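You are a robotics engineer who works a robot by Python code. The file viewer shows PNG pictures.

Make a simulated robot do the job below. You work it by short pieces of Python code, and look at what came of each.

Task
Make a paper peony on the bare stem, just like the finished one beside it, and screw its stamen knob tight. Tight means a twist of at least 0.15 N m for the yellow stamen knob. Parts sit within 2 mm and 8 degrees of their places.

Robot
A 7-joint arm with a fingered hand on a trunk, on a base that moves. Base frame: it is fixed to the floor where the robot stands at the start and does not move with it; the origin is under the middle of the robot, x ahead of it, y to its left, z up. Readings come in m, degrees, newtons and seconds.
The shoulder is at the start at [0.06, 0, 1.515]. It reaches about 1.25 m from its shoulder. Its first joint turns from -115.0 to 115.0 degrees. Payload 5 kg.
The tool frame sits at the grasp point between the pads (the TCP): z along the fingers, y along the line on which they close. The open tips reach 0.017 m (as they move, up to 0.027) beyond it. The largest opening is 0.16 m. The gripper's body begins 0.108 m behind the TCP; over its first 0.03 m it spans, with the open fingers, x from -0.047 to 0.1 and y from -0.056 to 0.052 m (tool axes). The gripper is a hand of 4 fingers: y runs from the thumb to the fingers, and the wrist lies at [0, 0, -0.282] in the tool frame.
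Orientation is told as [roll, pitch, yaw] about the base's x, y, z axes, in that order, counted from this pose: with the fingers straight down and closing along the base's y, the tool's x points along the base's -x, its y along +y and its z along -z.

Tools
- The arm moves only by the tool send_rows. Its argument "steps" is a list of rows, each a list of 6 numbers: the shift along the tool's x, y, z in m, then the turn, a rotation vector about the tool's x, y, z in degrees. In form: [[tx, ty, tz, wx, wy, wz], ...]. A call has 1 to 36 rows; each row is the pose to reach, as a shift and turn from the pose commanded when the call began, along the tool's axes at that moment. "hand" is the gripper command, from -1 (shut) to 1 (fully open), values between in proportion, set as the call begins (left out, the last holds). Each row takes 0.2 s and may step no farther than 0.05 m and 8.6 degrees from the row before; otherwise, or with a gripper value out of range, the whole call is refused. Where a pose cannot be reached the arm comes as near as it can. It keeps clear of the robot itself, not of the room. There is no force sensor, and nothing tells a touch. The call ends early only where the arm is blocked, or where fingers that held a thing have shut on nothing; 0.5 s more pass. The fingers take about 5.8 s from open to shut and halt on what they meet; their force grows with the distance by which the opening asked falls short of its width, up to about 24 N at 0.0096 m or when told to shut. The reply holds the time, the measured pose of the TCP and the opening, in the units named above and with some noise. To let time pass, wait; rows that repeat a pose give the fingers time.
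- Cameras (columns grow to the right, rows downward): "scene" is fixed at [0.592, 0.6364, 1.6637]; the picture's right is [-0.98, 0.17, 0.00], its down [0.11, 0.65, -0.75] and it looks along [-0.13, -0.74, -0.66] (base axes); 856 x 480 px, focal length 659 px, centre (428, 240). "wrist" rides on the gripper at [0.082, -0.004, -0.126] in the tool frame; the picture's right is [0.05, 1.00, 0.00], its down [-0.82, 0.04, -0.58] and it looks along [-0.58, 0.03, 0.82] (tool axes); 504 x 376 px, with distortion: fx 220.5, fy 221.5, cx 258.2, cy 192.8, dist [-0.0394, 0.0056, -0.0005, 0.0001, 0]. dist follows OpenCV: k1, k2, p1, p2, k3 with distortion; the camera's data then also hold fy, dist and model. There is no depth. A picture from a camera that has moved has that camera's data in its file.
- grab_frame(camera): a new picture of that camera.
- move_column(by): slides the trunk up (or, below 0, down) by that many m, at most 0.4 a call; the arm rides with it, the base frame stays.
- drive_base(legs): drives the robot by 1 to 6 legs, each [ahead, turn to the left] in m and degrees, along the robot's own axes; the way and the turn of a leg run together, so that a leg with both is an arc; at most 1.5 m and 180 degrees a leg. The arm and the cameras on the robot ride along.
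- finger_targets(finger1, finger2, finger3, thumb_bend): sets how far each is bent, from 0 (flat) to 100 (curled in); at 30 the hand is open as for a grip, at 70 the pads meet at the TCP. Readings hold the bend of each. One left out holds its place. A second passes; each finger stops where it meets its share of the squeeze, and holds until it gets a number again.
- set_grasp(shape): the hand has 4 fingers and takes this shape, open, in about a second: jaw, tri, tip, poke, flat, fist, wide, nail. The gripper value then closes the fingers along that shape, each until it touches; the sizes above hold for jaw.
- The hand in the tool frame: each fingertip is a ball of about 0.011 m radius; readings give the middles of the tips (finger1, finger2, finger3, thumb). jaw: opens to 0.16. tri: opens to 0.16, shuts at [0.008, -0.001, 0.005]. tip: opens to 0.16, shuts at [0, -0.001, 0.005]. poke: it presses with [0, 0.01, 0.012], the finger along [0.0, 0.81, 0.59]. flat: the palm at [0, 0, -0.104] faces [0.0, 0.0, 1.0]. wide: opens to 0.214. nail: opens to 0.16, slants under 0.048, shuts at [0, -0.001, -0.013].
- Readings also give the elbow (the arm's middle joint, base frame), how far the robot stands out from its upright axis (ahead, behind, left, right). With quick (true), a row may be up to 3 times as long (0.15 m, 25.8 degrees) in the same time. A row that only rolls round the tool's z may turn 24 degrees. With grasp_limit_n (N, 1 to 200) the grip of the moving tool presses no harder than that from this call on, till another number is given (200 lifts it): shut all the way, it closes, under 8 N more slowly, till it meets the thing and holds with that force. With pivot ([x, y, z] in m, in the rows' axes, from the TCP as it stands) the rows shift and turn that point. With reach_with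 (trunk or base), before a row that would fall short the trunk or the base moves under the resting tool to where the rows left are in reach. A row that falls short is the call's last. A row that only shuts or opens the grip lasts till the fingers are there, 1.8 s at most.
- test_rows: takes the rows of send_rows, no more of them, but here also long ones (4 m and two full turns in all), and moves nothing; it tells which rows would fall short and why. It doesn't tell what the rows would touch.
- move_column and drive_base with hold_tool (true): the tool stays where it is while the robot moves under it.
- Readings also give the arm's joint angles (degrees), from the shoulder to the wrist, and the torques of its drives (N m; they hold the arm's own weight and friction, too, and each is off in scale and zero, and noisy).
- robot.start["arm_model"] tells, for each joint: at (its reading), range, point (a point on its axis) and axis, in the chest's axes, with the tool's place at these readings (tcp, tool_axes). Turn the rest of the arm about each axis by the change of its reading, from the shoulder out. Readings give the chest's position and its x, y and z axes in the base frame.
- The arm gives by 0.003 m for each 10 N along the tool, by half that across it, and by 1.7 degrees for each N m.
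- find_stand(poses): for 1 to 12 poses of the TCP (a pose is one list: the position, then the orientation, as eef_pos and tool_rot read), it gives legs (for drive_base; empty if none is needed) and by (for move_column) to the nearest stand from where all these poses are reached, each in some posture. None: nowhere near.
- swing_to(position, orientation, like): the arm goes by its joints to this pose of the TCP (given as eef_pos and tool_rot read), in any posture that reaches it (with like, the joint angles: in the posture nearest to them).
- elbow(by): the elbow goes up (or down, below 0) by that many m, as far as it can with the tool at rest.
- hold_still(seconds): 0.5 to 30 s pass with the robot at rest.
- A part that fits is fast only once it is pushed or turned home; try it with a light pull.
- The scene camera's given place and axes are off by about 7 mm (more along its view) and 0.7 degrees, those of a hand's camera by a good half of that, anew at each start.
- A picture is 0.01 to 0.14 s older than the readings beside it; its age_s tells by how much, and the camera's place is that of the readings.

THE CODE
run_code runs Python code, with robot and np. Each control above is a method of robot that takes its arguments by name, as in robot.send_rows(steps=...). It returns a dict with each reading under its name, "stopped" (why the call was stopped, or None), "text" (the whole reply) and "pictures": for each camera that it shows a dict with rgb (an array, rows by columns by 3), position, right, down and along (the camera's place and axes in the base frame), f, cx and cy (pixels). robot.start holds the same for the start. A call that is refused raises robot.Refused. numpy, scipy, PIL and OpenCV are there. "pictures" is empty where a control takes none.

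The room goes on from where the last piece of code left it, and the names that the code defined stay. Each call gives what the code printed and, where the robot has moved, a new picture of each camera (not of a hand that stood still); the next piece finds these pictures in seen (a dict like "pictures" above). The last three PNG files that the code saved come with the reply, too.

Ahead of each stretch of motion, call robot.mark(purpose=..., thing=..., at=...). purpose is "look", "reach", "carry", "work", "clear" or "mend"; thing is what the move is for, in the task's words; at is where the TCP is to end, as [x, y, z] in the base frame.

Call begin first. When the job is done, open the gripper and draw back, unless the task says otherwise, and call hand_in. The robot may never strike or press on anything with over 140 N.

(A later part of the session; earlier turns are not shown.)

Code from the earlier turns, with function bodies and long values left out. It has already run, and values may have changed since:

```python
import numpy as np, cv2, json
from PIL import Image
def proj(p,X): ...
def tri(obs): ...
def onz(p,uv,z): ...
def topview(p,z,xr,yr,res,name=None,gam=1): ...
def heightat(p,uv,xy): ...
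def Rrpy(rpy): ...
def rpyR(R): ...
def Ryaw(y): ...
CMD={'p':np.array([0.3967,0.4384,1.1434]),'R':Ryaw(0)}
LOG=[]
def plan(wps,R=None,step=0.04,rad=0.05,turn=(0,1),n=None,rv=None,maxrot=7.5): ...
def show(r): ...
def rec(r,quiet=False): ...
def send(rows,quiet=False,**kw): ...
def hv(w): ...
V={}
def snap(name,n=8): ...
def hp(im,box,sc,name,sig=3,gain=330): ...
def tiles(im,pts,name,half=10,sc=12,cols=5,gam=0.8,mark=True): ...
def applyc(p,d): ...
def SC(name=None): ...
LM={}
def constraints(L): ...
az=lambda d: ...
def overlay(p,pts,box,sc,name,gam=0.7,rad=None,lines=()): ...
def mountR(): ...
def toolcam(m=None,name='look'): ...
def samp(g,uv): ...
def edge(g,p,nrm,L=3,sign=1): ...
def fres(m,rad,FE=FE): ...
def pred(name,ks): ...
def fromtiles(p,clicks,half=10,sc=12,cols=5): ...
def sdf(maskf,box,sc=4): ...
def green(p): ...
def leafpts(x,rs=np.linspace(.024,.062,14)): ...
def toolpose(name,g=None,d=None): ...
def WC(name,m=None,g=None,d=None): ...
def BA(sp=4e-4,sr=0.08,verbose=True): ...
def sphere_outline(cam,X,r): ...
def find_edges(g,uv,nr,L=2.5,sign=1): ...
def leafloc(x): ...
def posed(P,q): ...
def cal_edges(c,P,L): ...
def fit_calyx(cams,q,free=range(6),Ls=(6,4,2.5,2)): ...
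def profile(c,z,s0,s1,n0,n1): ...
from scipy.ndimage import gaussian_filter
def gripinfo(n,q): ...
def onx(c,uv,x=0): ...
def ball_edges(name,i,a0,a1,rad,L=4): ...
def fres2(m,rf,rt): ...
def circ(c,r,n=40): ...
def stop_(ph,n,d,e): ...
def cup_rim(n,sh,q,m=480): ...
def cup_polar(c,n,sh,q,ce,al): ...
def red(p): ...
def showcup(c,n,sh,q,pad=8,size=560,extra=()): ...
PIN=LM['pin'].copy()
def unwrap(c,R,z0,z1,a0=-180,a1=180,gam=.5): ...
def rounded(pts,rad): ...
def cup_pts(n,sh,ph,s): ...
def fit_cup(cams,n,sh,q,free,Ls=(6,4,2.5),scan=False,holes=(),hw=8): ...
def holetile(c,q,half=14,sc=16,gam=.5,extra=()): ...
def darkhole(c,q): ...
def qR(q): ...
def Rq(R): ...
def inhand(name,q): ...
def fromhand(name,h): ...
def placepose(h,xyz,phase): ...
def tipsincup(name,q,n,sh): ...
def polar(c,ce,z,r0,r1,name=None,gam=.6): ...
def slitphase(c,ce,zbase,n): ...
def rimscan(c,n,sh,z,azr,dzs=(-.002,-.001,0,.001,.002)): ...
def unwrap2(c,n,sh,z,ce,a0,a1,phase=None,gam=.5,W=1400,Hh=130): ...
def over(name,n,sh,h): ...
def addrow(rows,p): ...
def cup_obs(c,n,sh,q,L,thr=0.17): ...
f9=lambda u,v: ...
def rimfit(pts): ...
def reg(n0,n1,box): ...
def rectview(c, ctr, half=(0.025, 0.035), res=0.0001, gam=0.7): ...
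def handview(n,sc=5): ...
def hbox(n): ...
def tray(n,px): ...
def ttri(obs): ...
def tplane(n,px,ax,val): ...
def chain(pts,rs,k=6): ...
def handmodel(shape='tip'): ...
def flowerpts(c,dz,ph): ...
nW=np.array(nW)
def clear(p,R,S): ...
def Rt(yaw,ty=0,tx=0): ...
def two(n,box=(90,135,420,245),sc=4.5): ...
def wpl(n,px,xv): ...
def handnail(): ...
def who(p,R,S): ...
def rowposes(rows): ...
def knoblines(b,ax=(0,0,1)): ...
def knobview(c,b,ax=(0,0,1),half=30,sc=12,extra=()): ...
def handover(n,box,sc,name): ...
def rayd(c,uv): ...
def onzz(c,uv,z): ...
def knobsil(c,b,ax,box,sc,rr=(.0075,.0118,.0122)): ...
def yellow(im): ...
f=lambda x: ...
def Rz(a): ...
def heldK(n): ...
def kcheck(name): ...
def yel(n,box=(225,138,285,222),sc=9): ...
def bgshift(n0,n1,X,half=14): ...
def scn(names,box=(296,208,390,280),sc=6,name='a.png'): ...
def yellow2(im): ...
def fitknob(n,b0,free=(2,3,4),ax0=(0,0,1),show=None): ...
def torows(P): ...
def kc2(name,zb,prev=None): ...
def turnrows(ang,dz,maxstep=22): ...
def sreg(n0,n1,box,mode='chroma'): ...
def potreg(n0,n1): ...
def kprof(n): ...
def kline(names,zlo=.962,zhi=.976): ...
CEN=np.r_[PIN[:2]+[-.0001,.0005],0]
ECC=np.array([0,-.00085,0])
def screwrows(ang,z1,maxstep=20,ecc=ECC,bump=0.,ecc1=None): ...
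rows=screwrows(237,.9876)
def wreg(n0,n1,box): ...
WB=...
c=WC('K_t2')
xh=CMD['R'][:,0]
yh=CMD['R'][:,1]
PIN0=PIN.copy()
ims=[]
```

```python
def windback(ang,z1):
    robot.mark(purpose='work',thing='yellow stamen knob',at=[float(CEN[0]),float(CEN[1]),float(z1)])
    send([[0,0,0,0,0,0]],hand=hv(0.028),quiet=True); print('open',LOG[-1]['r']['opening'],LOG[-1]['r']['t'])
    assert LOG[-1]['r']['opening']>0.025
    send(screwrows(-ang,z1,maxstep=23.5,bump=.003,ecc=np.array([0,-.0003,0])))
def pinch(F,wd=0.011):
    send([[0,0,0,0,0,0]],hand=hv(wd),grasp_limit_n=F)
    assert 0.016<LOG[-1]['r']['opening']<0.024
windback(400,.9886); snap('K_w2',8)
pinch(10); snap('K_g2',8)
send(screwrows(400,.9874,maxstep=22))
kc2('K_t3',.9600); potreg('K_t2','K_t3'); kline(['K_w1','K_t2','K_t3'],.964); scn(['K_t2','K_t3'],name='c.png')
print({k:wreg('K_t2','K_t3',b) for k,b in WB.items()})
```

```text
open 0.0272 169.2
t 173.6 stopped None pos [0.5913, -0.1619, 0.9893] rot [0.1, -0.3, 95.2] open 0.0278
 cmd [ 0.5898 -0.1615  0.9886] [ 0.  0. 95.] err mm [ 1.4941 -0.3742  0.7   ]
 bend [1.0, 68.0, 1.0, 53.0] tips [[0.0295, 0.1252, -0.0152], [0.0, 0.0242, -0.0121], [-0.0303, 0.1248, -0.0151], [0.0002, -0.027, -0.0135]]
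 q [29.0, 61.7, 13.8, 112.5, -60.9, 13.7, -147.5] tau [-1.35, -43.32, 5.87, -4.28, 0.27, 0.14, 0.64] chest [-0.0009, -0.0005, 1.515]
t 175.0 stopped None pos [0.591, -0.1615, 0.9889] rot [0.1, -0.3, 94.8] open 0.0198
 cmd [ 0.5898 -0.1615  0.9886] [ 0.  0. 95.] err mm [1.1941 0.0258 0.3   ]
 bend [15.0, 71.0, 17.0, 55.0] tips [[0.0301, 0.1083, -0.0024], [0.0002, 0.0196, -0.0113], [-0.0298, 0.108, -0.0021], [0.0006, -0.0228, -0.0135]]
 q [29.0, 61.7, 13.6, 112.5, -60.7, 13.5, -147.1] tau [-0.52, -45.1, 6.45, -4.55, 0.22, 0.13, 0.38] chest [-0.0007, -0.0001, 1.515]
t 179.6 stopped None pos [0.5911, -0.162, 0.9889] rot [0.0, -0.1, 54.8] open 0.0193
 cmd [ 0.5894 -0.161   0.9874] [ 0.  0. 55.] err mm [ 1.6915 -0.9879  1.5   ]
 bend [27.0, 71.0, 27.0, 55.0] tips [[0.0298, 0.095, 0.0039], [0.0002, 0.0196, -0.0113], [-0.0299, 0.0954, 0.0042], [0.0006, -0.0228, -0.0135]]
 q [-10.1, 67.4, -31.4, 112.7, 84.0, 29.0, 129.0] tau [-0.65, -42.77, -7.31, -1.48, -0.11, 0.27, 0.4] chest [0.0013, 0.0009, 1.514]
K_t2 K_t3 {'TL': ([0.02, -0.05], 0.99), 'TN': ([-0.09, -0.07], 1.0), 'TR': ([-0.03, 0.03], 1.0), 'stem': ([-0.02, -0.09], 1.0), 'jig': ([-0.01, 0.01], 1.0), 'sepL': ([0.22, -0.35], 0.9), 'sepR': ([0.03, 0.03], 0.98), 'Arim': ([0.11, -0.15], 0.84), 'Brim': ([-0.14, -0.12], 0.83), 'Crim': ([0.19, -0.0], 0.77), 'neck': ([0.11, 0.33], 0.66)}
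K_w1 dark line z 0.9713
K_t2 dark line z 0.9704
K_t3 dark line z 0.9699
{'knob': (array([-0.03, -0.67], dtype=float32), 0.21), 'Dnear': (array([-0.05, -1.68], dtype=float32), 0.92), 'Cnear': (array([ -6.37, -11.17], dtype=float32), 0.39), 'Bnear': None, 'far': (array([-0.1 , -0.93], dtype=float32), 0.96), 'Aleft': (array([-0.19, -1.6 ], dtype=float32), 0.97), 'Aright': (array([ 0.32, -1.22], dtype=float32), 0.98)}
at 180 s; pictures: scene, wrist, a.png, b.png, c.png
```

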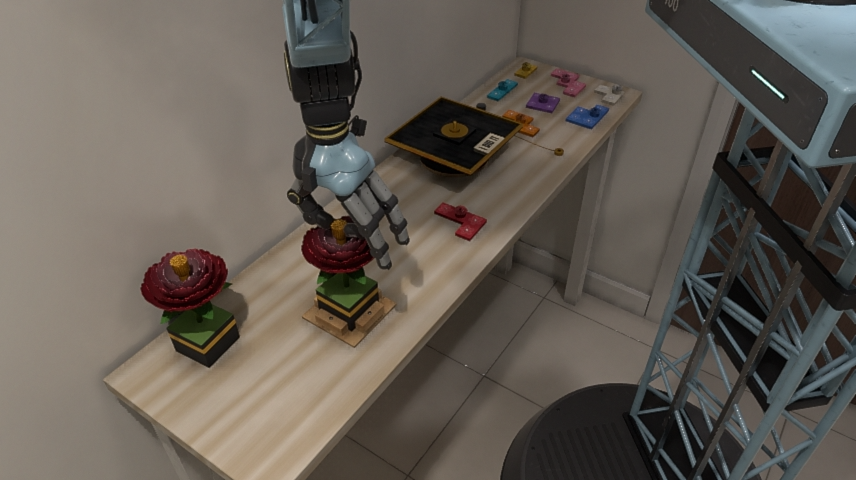

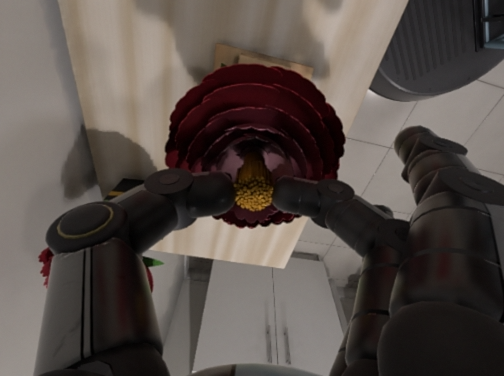

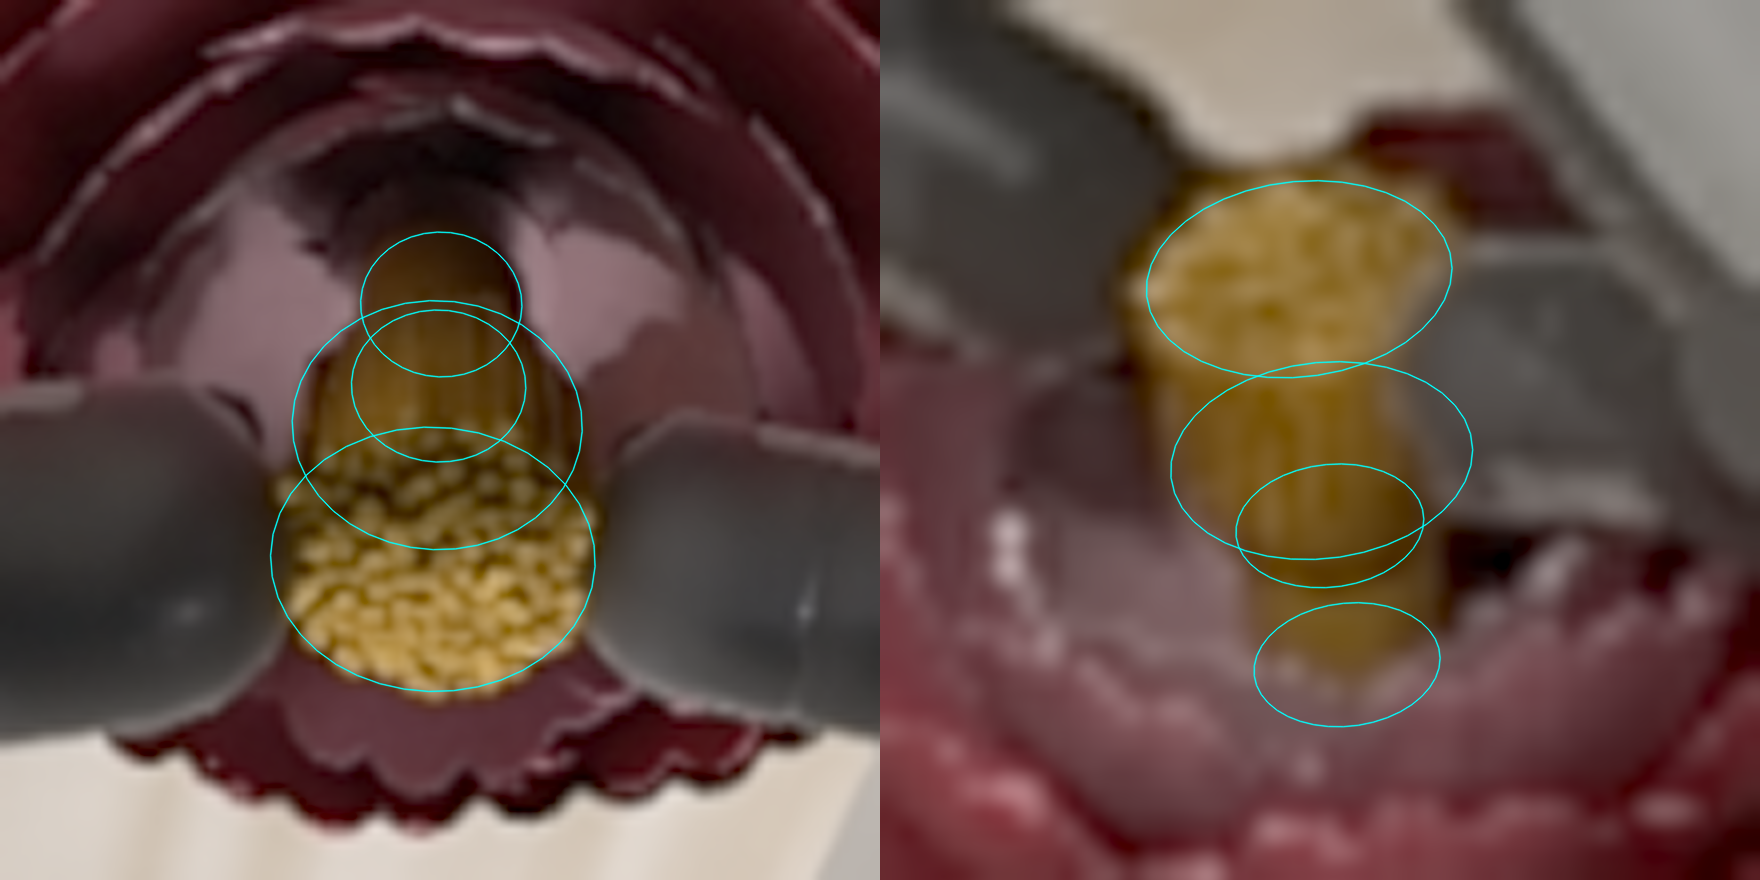

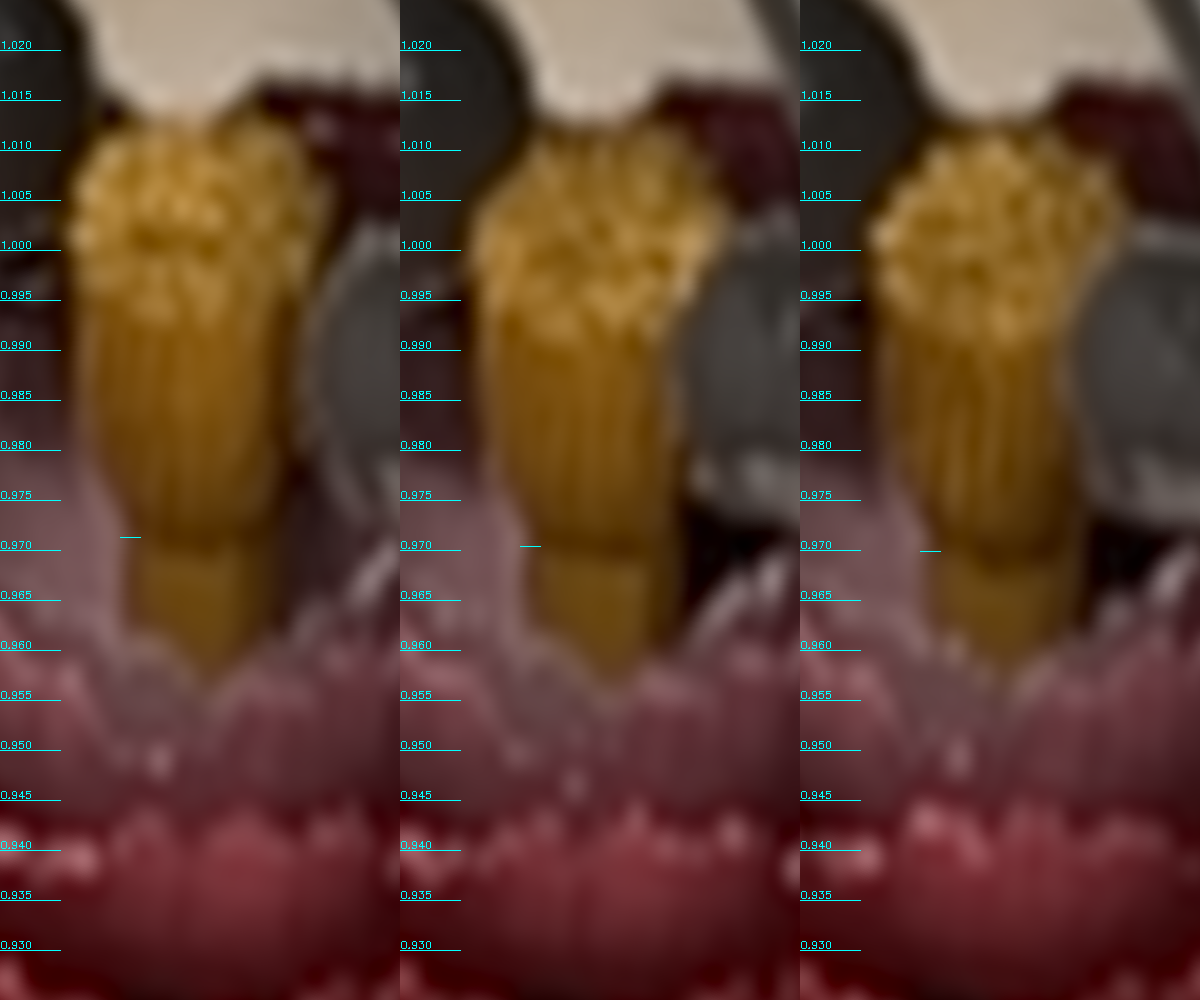

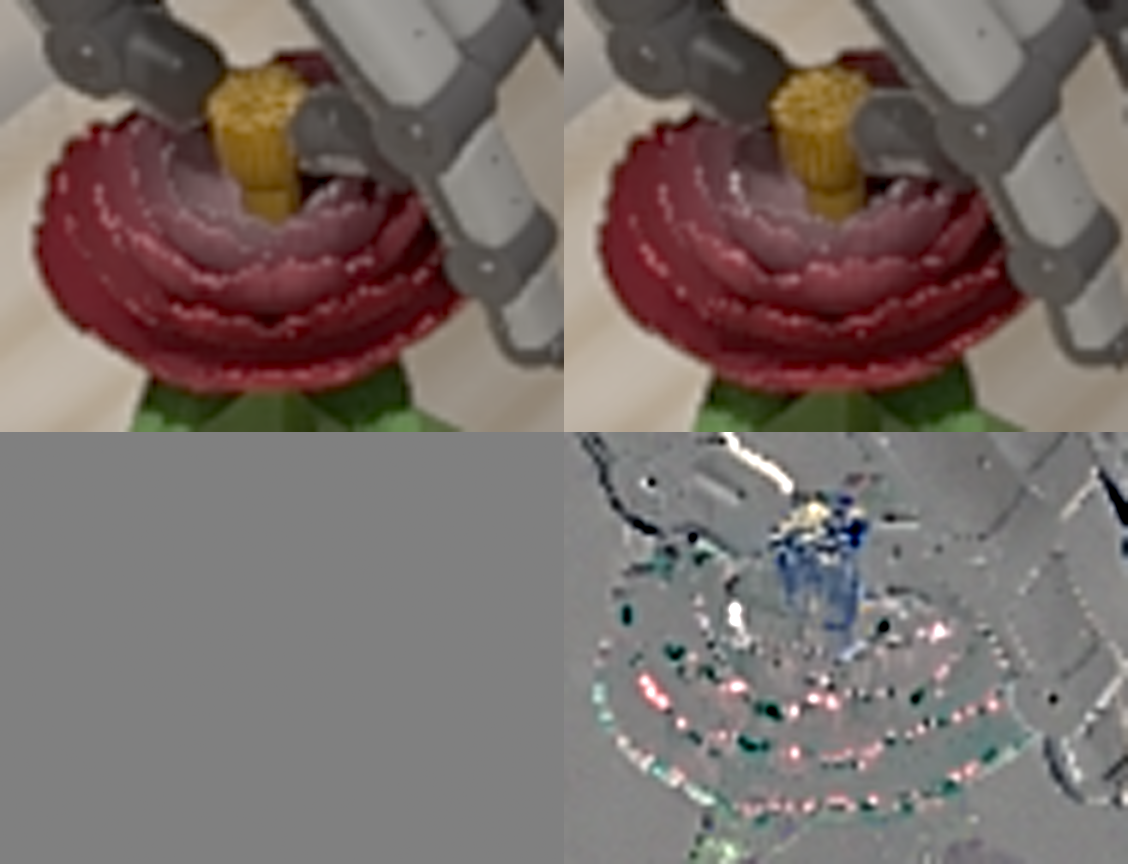

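```python
def ktop(n,ang=0,half=.013,res=.0002,zt=-.014):
    tc=toolcam(None,n); a=np.arange(-half,half,res); A,B=np.meshgrid(a,a); X=np.stack([-B,A,0*A],-1)@Rz(ang).T+[0,-.0008,zt]
    uv=proj(tc,X.reshape(-1,3)).reshape(*A.shape,2)-.5
    g=np.log(V[n]['w']['rgbf'][...,:2].sum(-1)+6).astype(np.float32); g=g-cv2.GaussianBlur(g,(0,0),1.6); g/=np.sqrt(cv2.GaussianBlur(g*g,(0,0),3))+.02
    return cv2.remap(g,uv[...,0].astype(np.float32),uv[...,1].astype(np.float32),cv2.INTER_CUBIC)
def krot(n0,n1):
    T=ktop(n0,half=.0075); best=[]
    def sc(a):
        m=cv2.matchTemplate(ktop(n1,a,half=.0105),T,cv2.TM_CCOEFF_NORMED); return float(m.max())
    A=np.arange(-180,180,2.); s=np.array([sc(a) for a in A]); a0=A[s.argmax()]; A2=a0+np.arange(-3,3.1,.25); s2=[sc(a) for a in A2]
    print(n0,n1,'knob turned in hand (cw+) %.1f'%A2[np.argmax(s2)],'score %.2f'%max(s2),'next %.2f'%s[abs((A-a0+180)%360-180)>15].max()); return A2[np.argmax(s2)]
for a,b in (('K_w1','K_g1'),('K_g1','K_t2'),('K_t2','K_w2'),('K_w2','K_g2'),('K_g2','K_t3')): krot(a,b)
```

```text
K_w1 K_g1 knob turned in hand (cw+) -0.5 score 0.80 next 0.28
K_g1 K_t2 knob turned in hand (cw+) -0.5 score 0.90 next 0.30
K_t2 K_w2 knob turned in hand (cw+) 39.2 score 0.51 next 0.28
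K_w2 K_g2 knob turned in hand (cw+) -0.5 score 0.90 next 0.27
K_g2 K_t3 knob turned in hand (cw+) -1.8 score 0.87 next 0.25
at 180 s; pictures: none, as the robot has not moved
```

```python
windback(400,.9885); snap('K_w3',8)
pinch(10); snap('K_g3',8)
send(screwrows(400,.9873,maxstep=22))
kc2('K_t4',.9590); potreg('K_t3','K_t4'); kline(['K_w1','K_t2','K_t3','K_t4'],.964); scn(['K_t3','K_t4'],name='c.png')
for a,b in (('K_t3','K_w3'),('K_w3','K_g3'),('K_g3','K_t4')): krot(a,b)
```

```text
open 0.0271 181.2
t 185.8 stopped None pos [0.5894, -0.1624, 0.9894] rot [0.4, 0.2, 95.0] open 0.0271
 cmd [ 0.5898 -0.1615  0.9885] [ 0.  0. 95.] err mm [-0.4059 -0.8742  0.9   ]
 bend [1.0, 68.0, 1.0, 53.0] tips [[0.0303, 0.125, -0.015], [-0.0002, 0.0244, -0.0109], [-0.0302, 0.125, -0.0152], [-0.0001, -0.0268, -0.0147]]
 q [27.7, 61.4, 12.4, 112.5, -59.2, 13.0, -148.3] tau [-1.02, -43.99, 5.19, -4.01, 0.31, 0.19, 0.49] chest [0.0009, 0.0005, 1.5144]
t 187.0 stopped None pos [0.5893, -0.1623, 0.989] rot [0.3, 0.2, 94.9] open 0.0201
 cmd [ 0.5898 -0.1615  0.9885] [ 0.  0. 95.] err mm [-0.5059 -0.7742  0.5   ]
 bend [12.0, 71.0, 12.0, 55.0] tips [[0.03, 0.1135, -0.0055], [-0.0001, 0.0199, -0.0119], [-0.0294, 0.1123, -0.0054], [-0.0004, -0.024, -0.0141]]
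 q [27.6, 61.5, 12.3, 112.5, -59.1, 12.9, -148.2] tau [-0.8, -45.19, 5.28, -5.1, 0.26, 0.32, 0.54] chest [0.001, 0.0006, 1.5144]
t 191.8 stopped None pos [0.5905, -0.1611, 0.988] rot [0.0, -0.1, 54.9] open 0.0195
 cmd [ 0.5894 -0.161   0.9873] [ 0.  0. 55.] err mm [ 1.0915 -0.0879  0.7   ]
 bend [26.0, 71.0, 27.0, 55.0] tips [[0.0304, 0.0945, 0.0042], [-0.0001, 0.0199, -0.0119], [-0.0301, 0.0945, 0.0038], [-0.0004, -0.024, -0.0141]]
 q [-9.7, 67.4, -30.8, 112.5, 83.9, 28.6, 128.9] tau [-1.37, -42.48, -6.99, -2.08, 0.09, 0.18, 0.53] chest [0.0, -0.0002, 1.5157]
K_t3 K_t4 {'TL': ([-0.03, 0.05], 0.99), 'TN': ([-0.02, 0.06], 1.0), 'TR': ([-0.04, 0.04], 1.0), 'stem': ([-0.02, 0.03], 1.0), 'jig': ([-0.01, 0.01], 1.0), 'sepL': ([-0.19, 0.29], 0.95), 'sepR': ([-0.24, -0.01], 0.95), 'Arim': ([-0.19, 0.15], 0.89), 'Brim': ([-0.14, 0.2], 0.88), 'Crim': ([-0.21, -0.0], 0.75), 'neck': ([-0.19, 0.56], 0.66)}
K_w1 dark line z 0.9713
K_t2 dark line z 0.9704
K_t3 dark line z 0.9699
K_t4 dark line z 0.9684
K_t3 K_w3 knob turned in hand (cw+) 38.5 score 0.64 next 0.29
K_w3 K_g3 knob turned in hand (cw+) 0.0 score 0.84 next 0.29
K_g3 K_t4 knob turned in hand (cw+) -0.2 score 0.92 next 0.29
at 192 s; pictures: scene, wrist, a.png, b.png, c.png
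```

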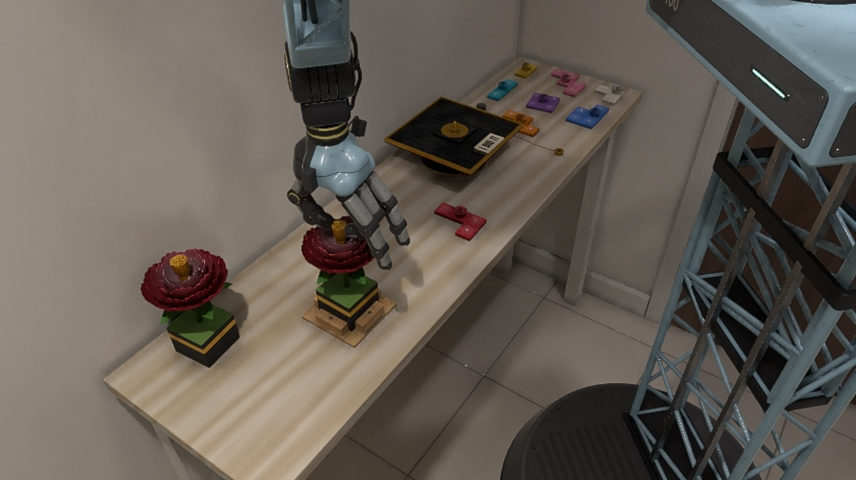

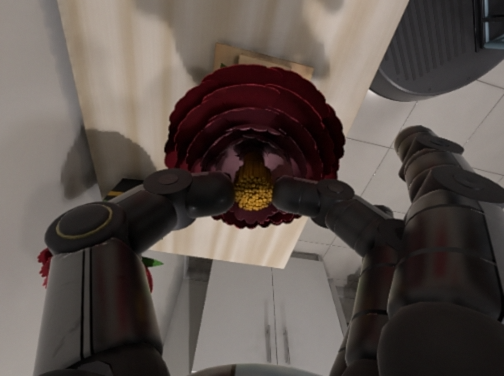

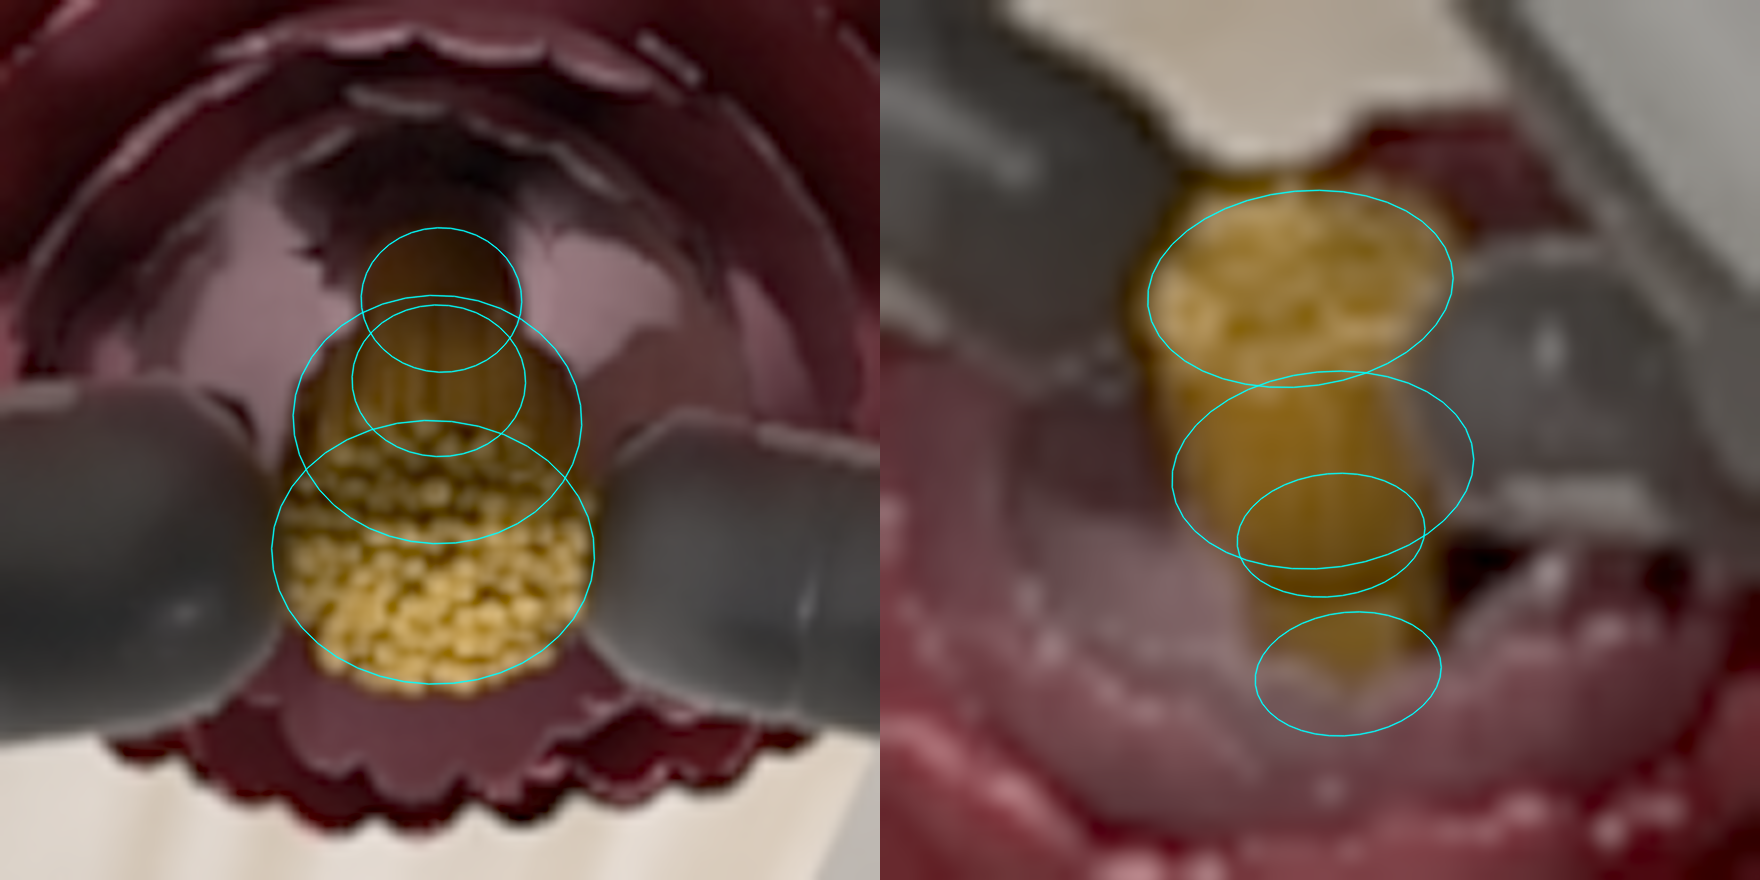

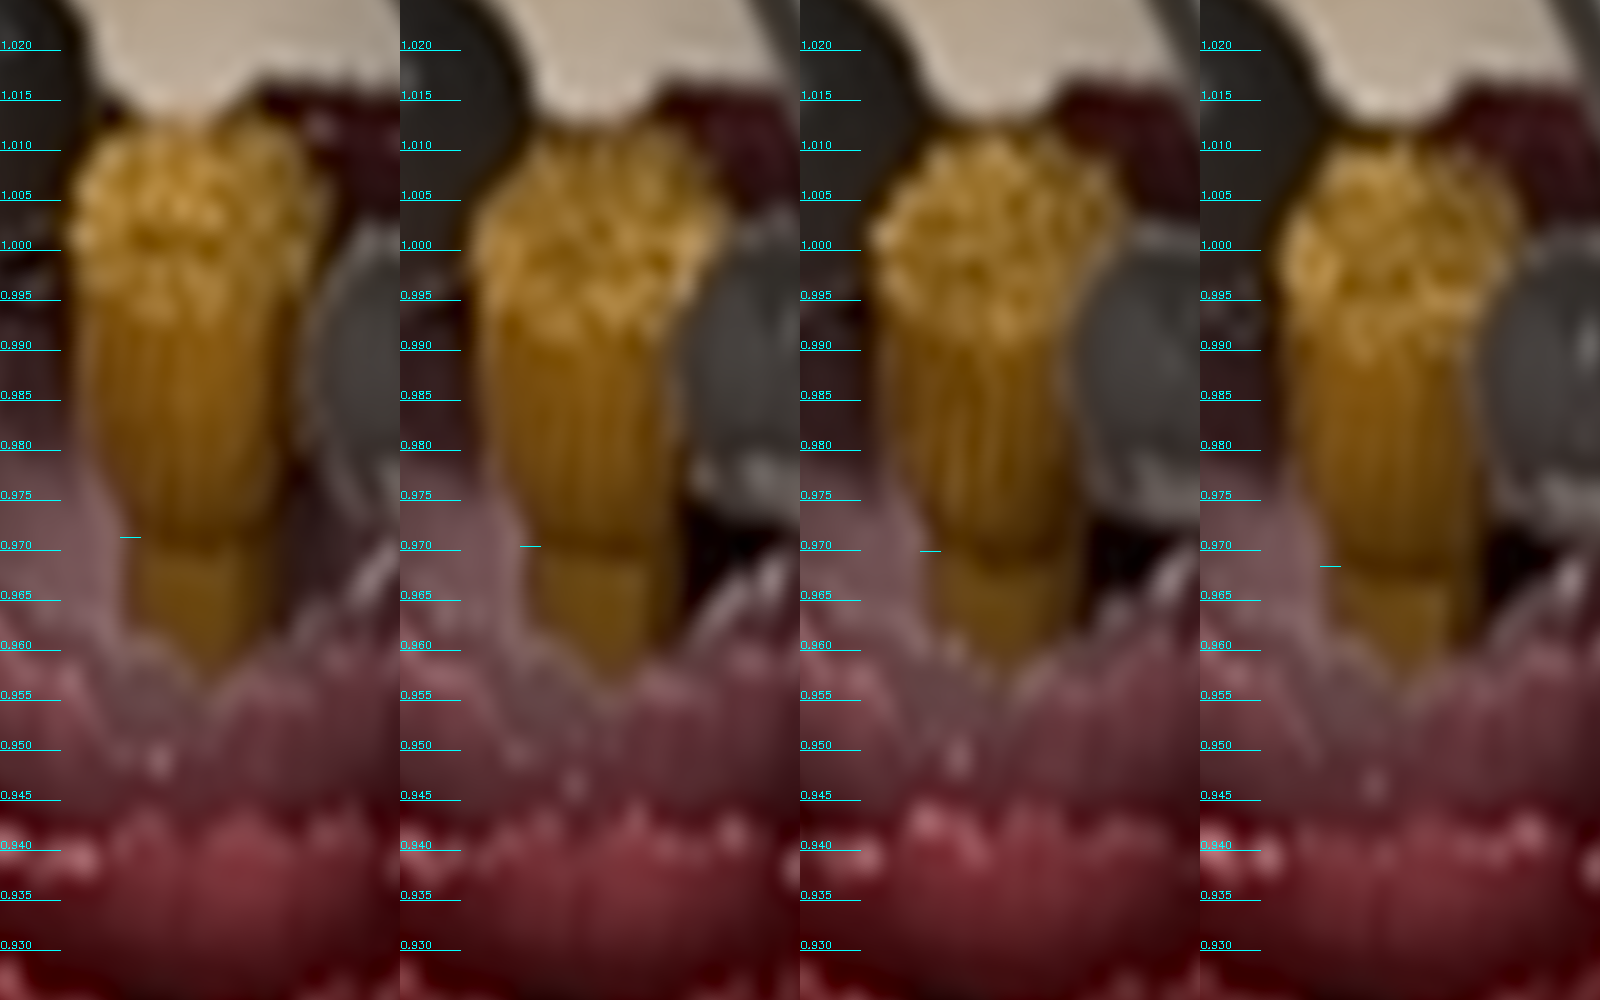

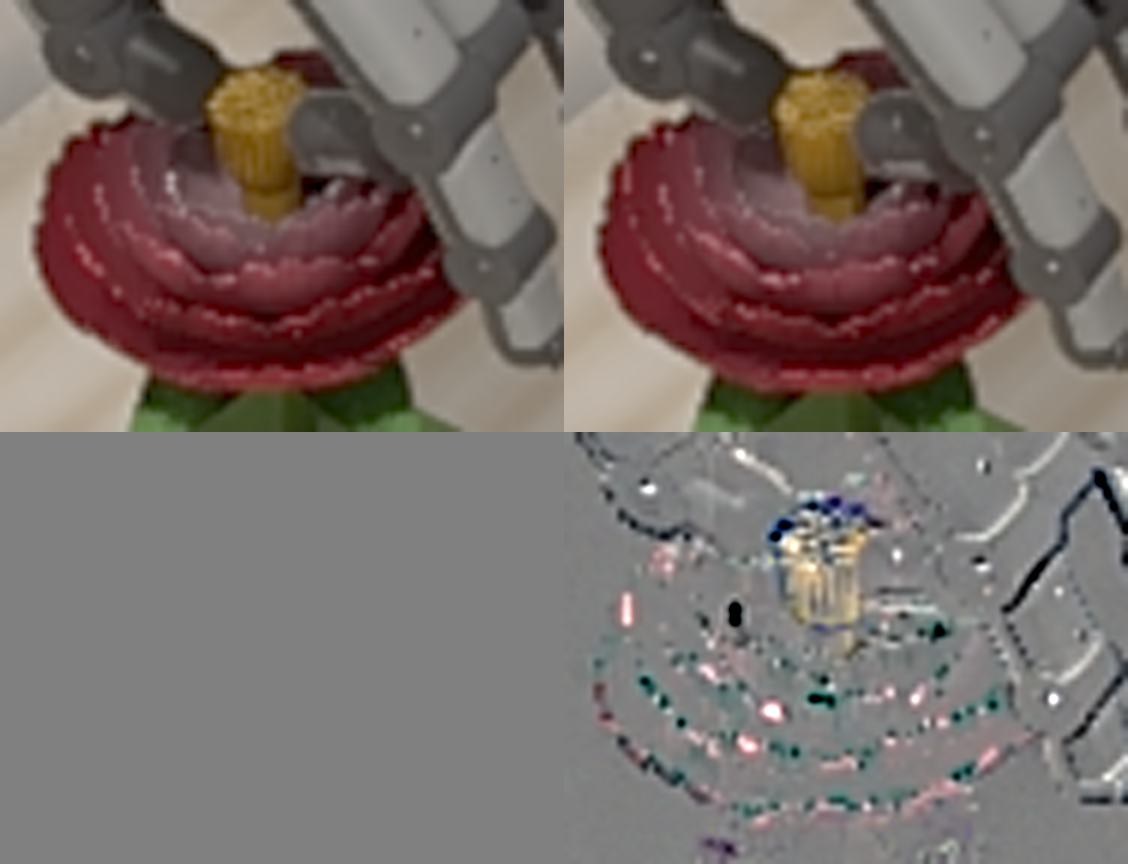

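```python
g=robot.grab_frame(camera='wrist'); print(list(g.keys()))
def tau7(n=12):
    v=[robot.grab_frame(camera='wrist').get('joint torques') for _ in range(n)]
    if v[0] is None: return LOG[-1]['r']['joint torques'][6]
    v=np.array(v)[:,6]; print('tau7 %.3f +- %.3f'%(v.mean(),v.std()/np.sqrt(n))); return v.mean()
T0=tau7()
windback(400,.9883); snap('K_w4',8)
pinch(10); snap('K_g4',8); tau7()
for i in range(3):
    send(screwrows(400/3,CMD['p'][2]-.00036,maxstep=22)); nm='K_t5%d'%i; snap(nm,8); a=krot('K_g4',nm); t=tau7()
    if abs(a)>4.5: break
kc2('K_t5',.9580); potreg('K_t4','K_t5'); kline(['K_w1','K_t3','K_t4','K_t5'],.964); scn(['K_t4','K_t5'],name='c.png')
```

```text
['stopped', 'text', 'taken', 'pictures']
open 0.0277 193.3
t 197.9 stopped None pos [0.5895, -0.1621, 0.9887] rot [0.1, 0.0, 95.5] open 0.0271
 cmd [ 0.5898 -0.1615  0.9883] [ 0.  0. 95.] err mm [-0.3059 -0.5742  0.4   ]
 bend [1.0, 68.0, 2.0, 53.0] tips [[0.0301, 0.125, -0.0152], [-0.0005, 0.0242, -0.011], [-0.0303, 0.1244, -0.0153], [-0.0003, -0.0267, -0.0141]]
 q [27.4, 61.5, 12.0, 112.5, -59.0, 12.4, -148.7] tau [-0.65, -43.37, 5.01, -3.66, 0.19, 0.25, 0.49] chest [-0.0002, -0.0, 1.5158]
t 199.2 stopped None pos [0.5894, -0.1624, 0.9882] rot [0.0, 0.1, 95.2] open 0.0205
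 cmd [ 0.5898 -0.1615  0.9883] [ 0.  0. 95.] err mm [-0.4059 -0.8742 -0.1   ]
 bend [15.0, 71.0, 16.0, 55.0] tips [[0.0299, 0.1084, -0.0018], [-0.0002, 0.0203, -0.0123], [-0.0301, 0.1078, -0.0019], [0.0002, -0.023, -0.0148]]
 q [27.4, 61.6, 11.9, 112.5, -58.9, 12.4, -148.5] tau [-1.1, -44.8, 4.87, -4.91, 0.16, 0.29, 0.54] chest [0.0, -0.0002, 1.5158]
t 201.7 stopped None pos [0.592, -0.162, 0.9893] rot [0.0, 0.1, -38.3] open 0.0201
 cmd [ 0.5906 -0.1608  0.9879] [ -0.       0.     -38.3333] err mm [ 1.3681 -1.1671  1.36  ]
 bend [17.0, 71.0, 27.0, 55.0] tips [[0.0302, 0.1057, -0.0003], [-0.0002, 0.0203, -0.0123], [-0.03, 0.0957, 0.0036], [0.0002, -0.023, -0.0148]]
 q [16.5, 60.6, -0.6, 112.4, 4.9, 7.1, -73.2] tau [-0.88, -44.57, 1.58, -3.59, 0.16, 0.58, 0.37] chest [0.0002, -0.0002, 1.5156]
K_g4 K_t50 knob turned in hand (cw+) -0.5 score 0.74 next 0.27
t 203.8 stopped None pos [0.59, -0.1629, 0.9892] rot [0.0, 0.0, -171.8] open 0.0198
 cmd [ 0.5902 -0.1623  0.9876] [   0.       -0.     -171.6667] err mm [-0.2279 -0.5593  1.62  ]
 bend [17.0, 71.0, 27.0, 55.0] tips [[0.0302, 0.1057, -0.0003], [-0.0002, 0.0203, -0.0123], [-0.03, 0.0957, 0.0036], [-0.0002, -0.023, -0.0147]]
 q [3.6, 62.1, -15.4, 112.5, 65.7, 14.9, 5.9] tau [-1.75, -45.39, -1.53, -4.52, 0.22, 0.37, 0.54] chest [0.0003, 0.0007, 1.5133]
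K_g4 K_t51 knob turned in hand (cw+) -1.0 score 0.80 next 0.27
t 205.8 stopped None pos [0.5888, -0.16, 0.9889] rot [-0.1, -0.2, 54.8] open 0.0201
 cmd [ 0.5894 -0.161   0.9872] [ 0.  0. 55.] err mm [-0.6085  1.0121  1.68  ]
 bend [17.0, 71.0, 27.0, 55.0] tips [[0.0302, 0.1057, -0.0003], [0.0005, 0.0185, -0.0129], [-0.03, 0.0957, 0.0036], [-0.0002, -0.0227, -0.0149]]
 q [-11.0, 67.9, -32.4, 112.8, 85.3, 29.9, 128.4] tau [0.05, -41.14, -8.47, -2.46, 0.06, -0.22, 0.51] chest [-0.0, 0.0006, 1.5136]
K_g4 K_t52 knob turned in hand (cw+) -41.8 score 0.36 next 0.25
K_t4 K_t5 {'TL': ([0.16, -0.7], 0.97), 'TN': ([0.38, -0.77], 0.99), 'TR': ([0.17, -0.33], 0.99), 'stem': ([0.3, -0.67], 0.95), 'jig': ([-0.01, 0.01], 1.0), 'sepL': ([1.02, -1.62], 0.9), 'sepR': ([0.6, -0.99], 0.83), 'Arim': None, 'Brim': None, 'Crim': None, 'neck': ([0.97, -0.93], 0.8)}
K_w1 dark line z 0.9713
K_t3 dark line z 0.9699
K_t4 dark line z 0.9684
K_t5 dark line z 0.9702
at 206 s; pictures: scene, wrist, a.png, b.png, c.png
```

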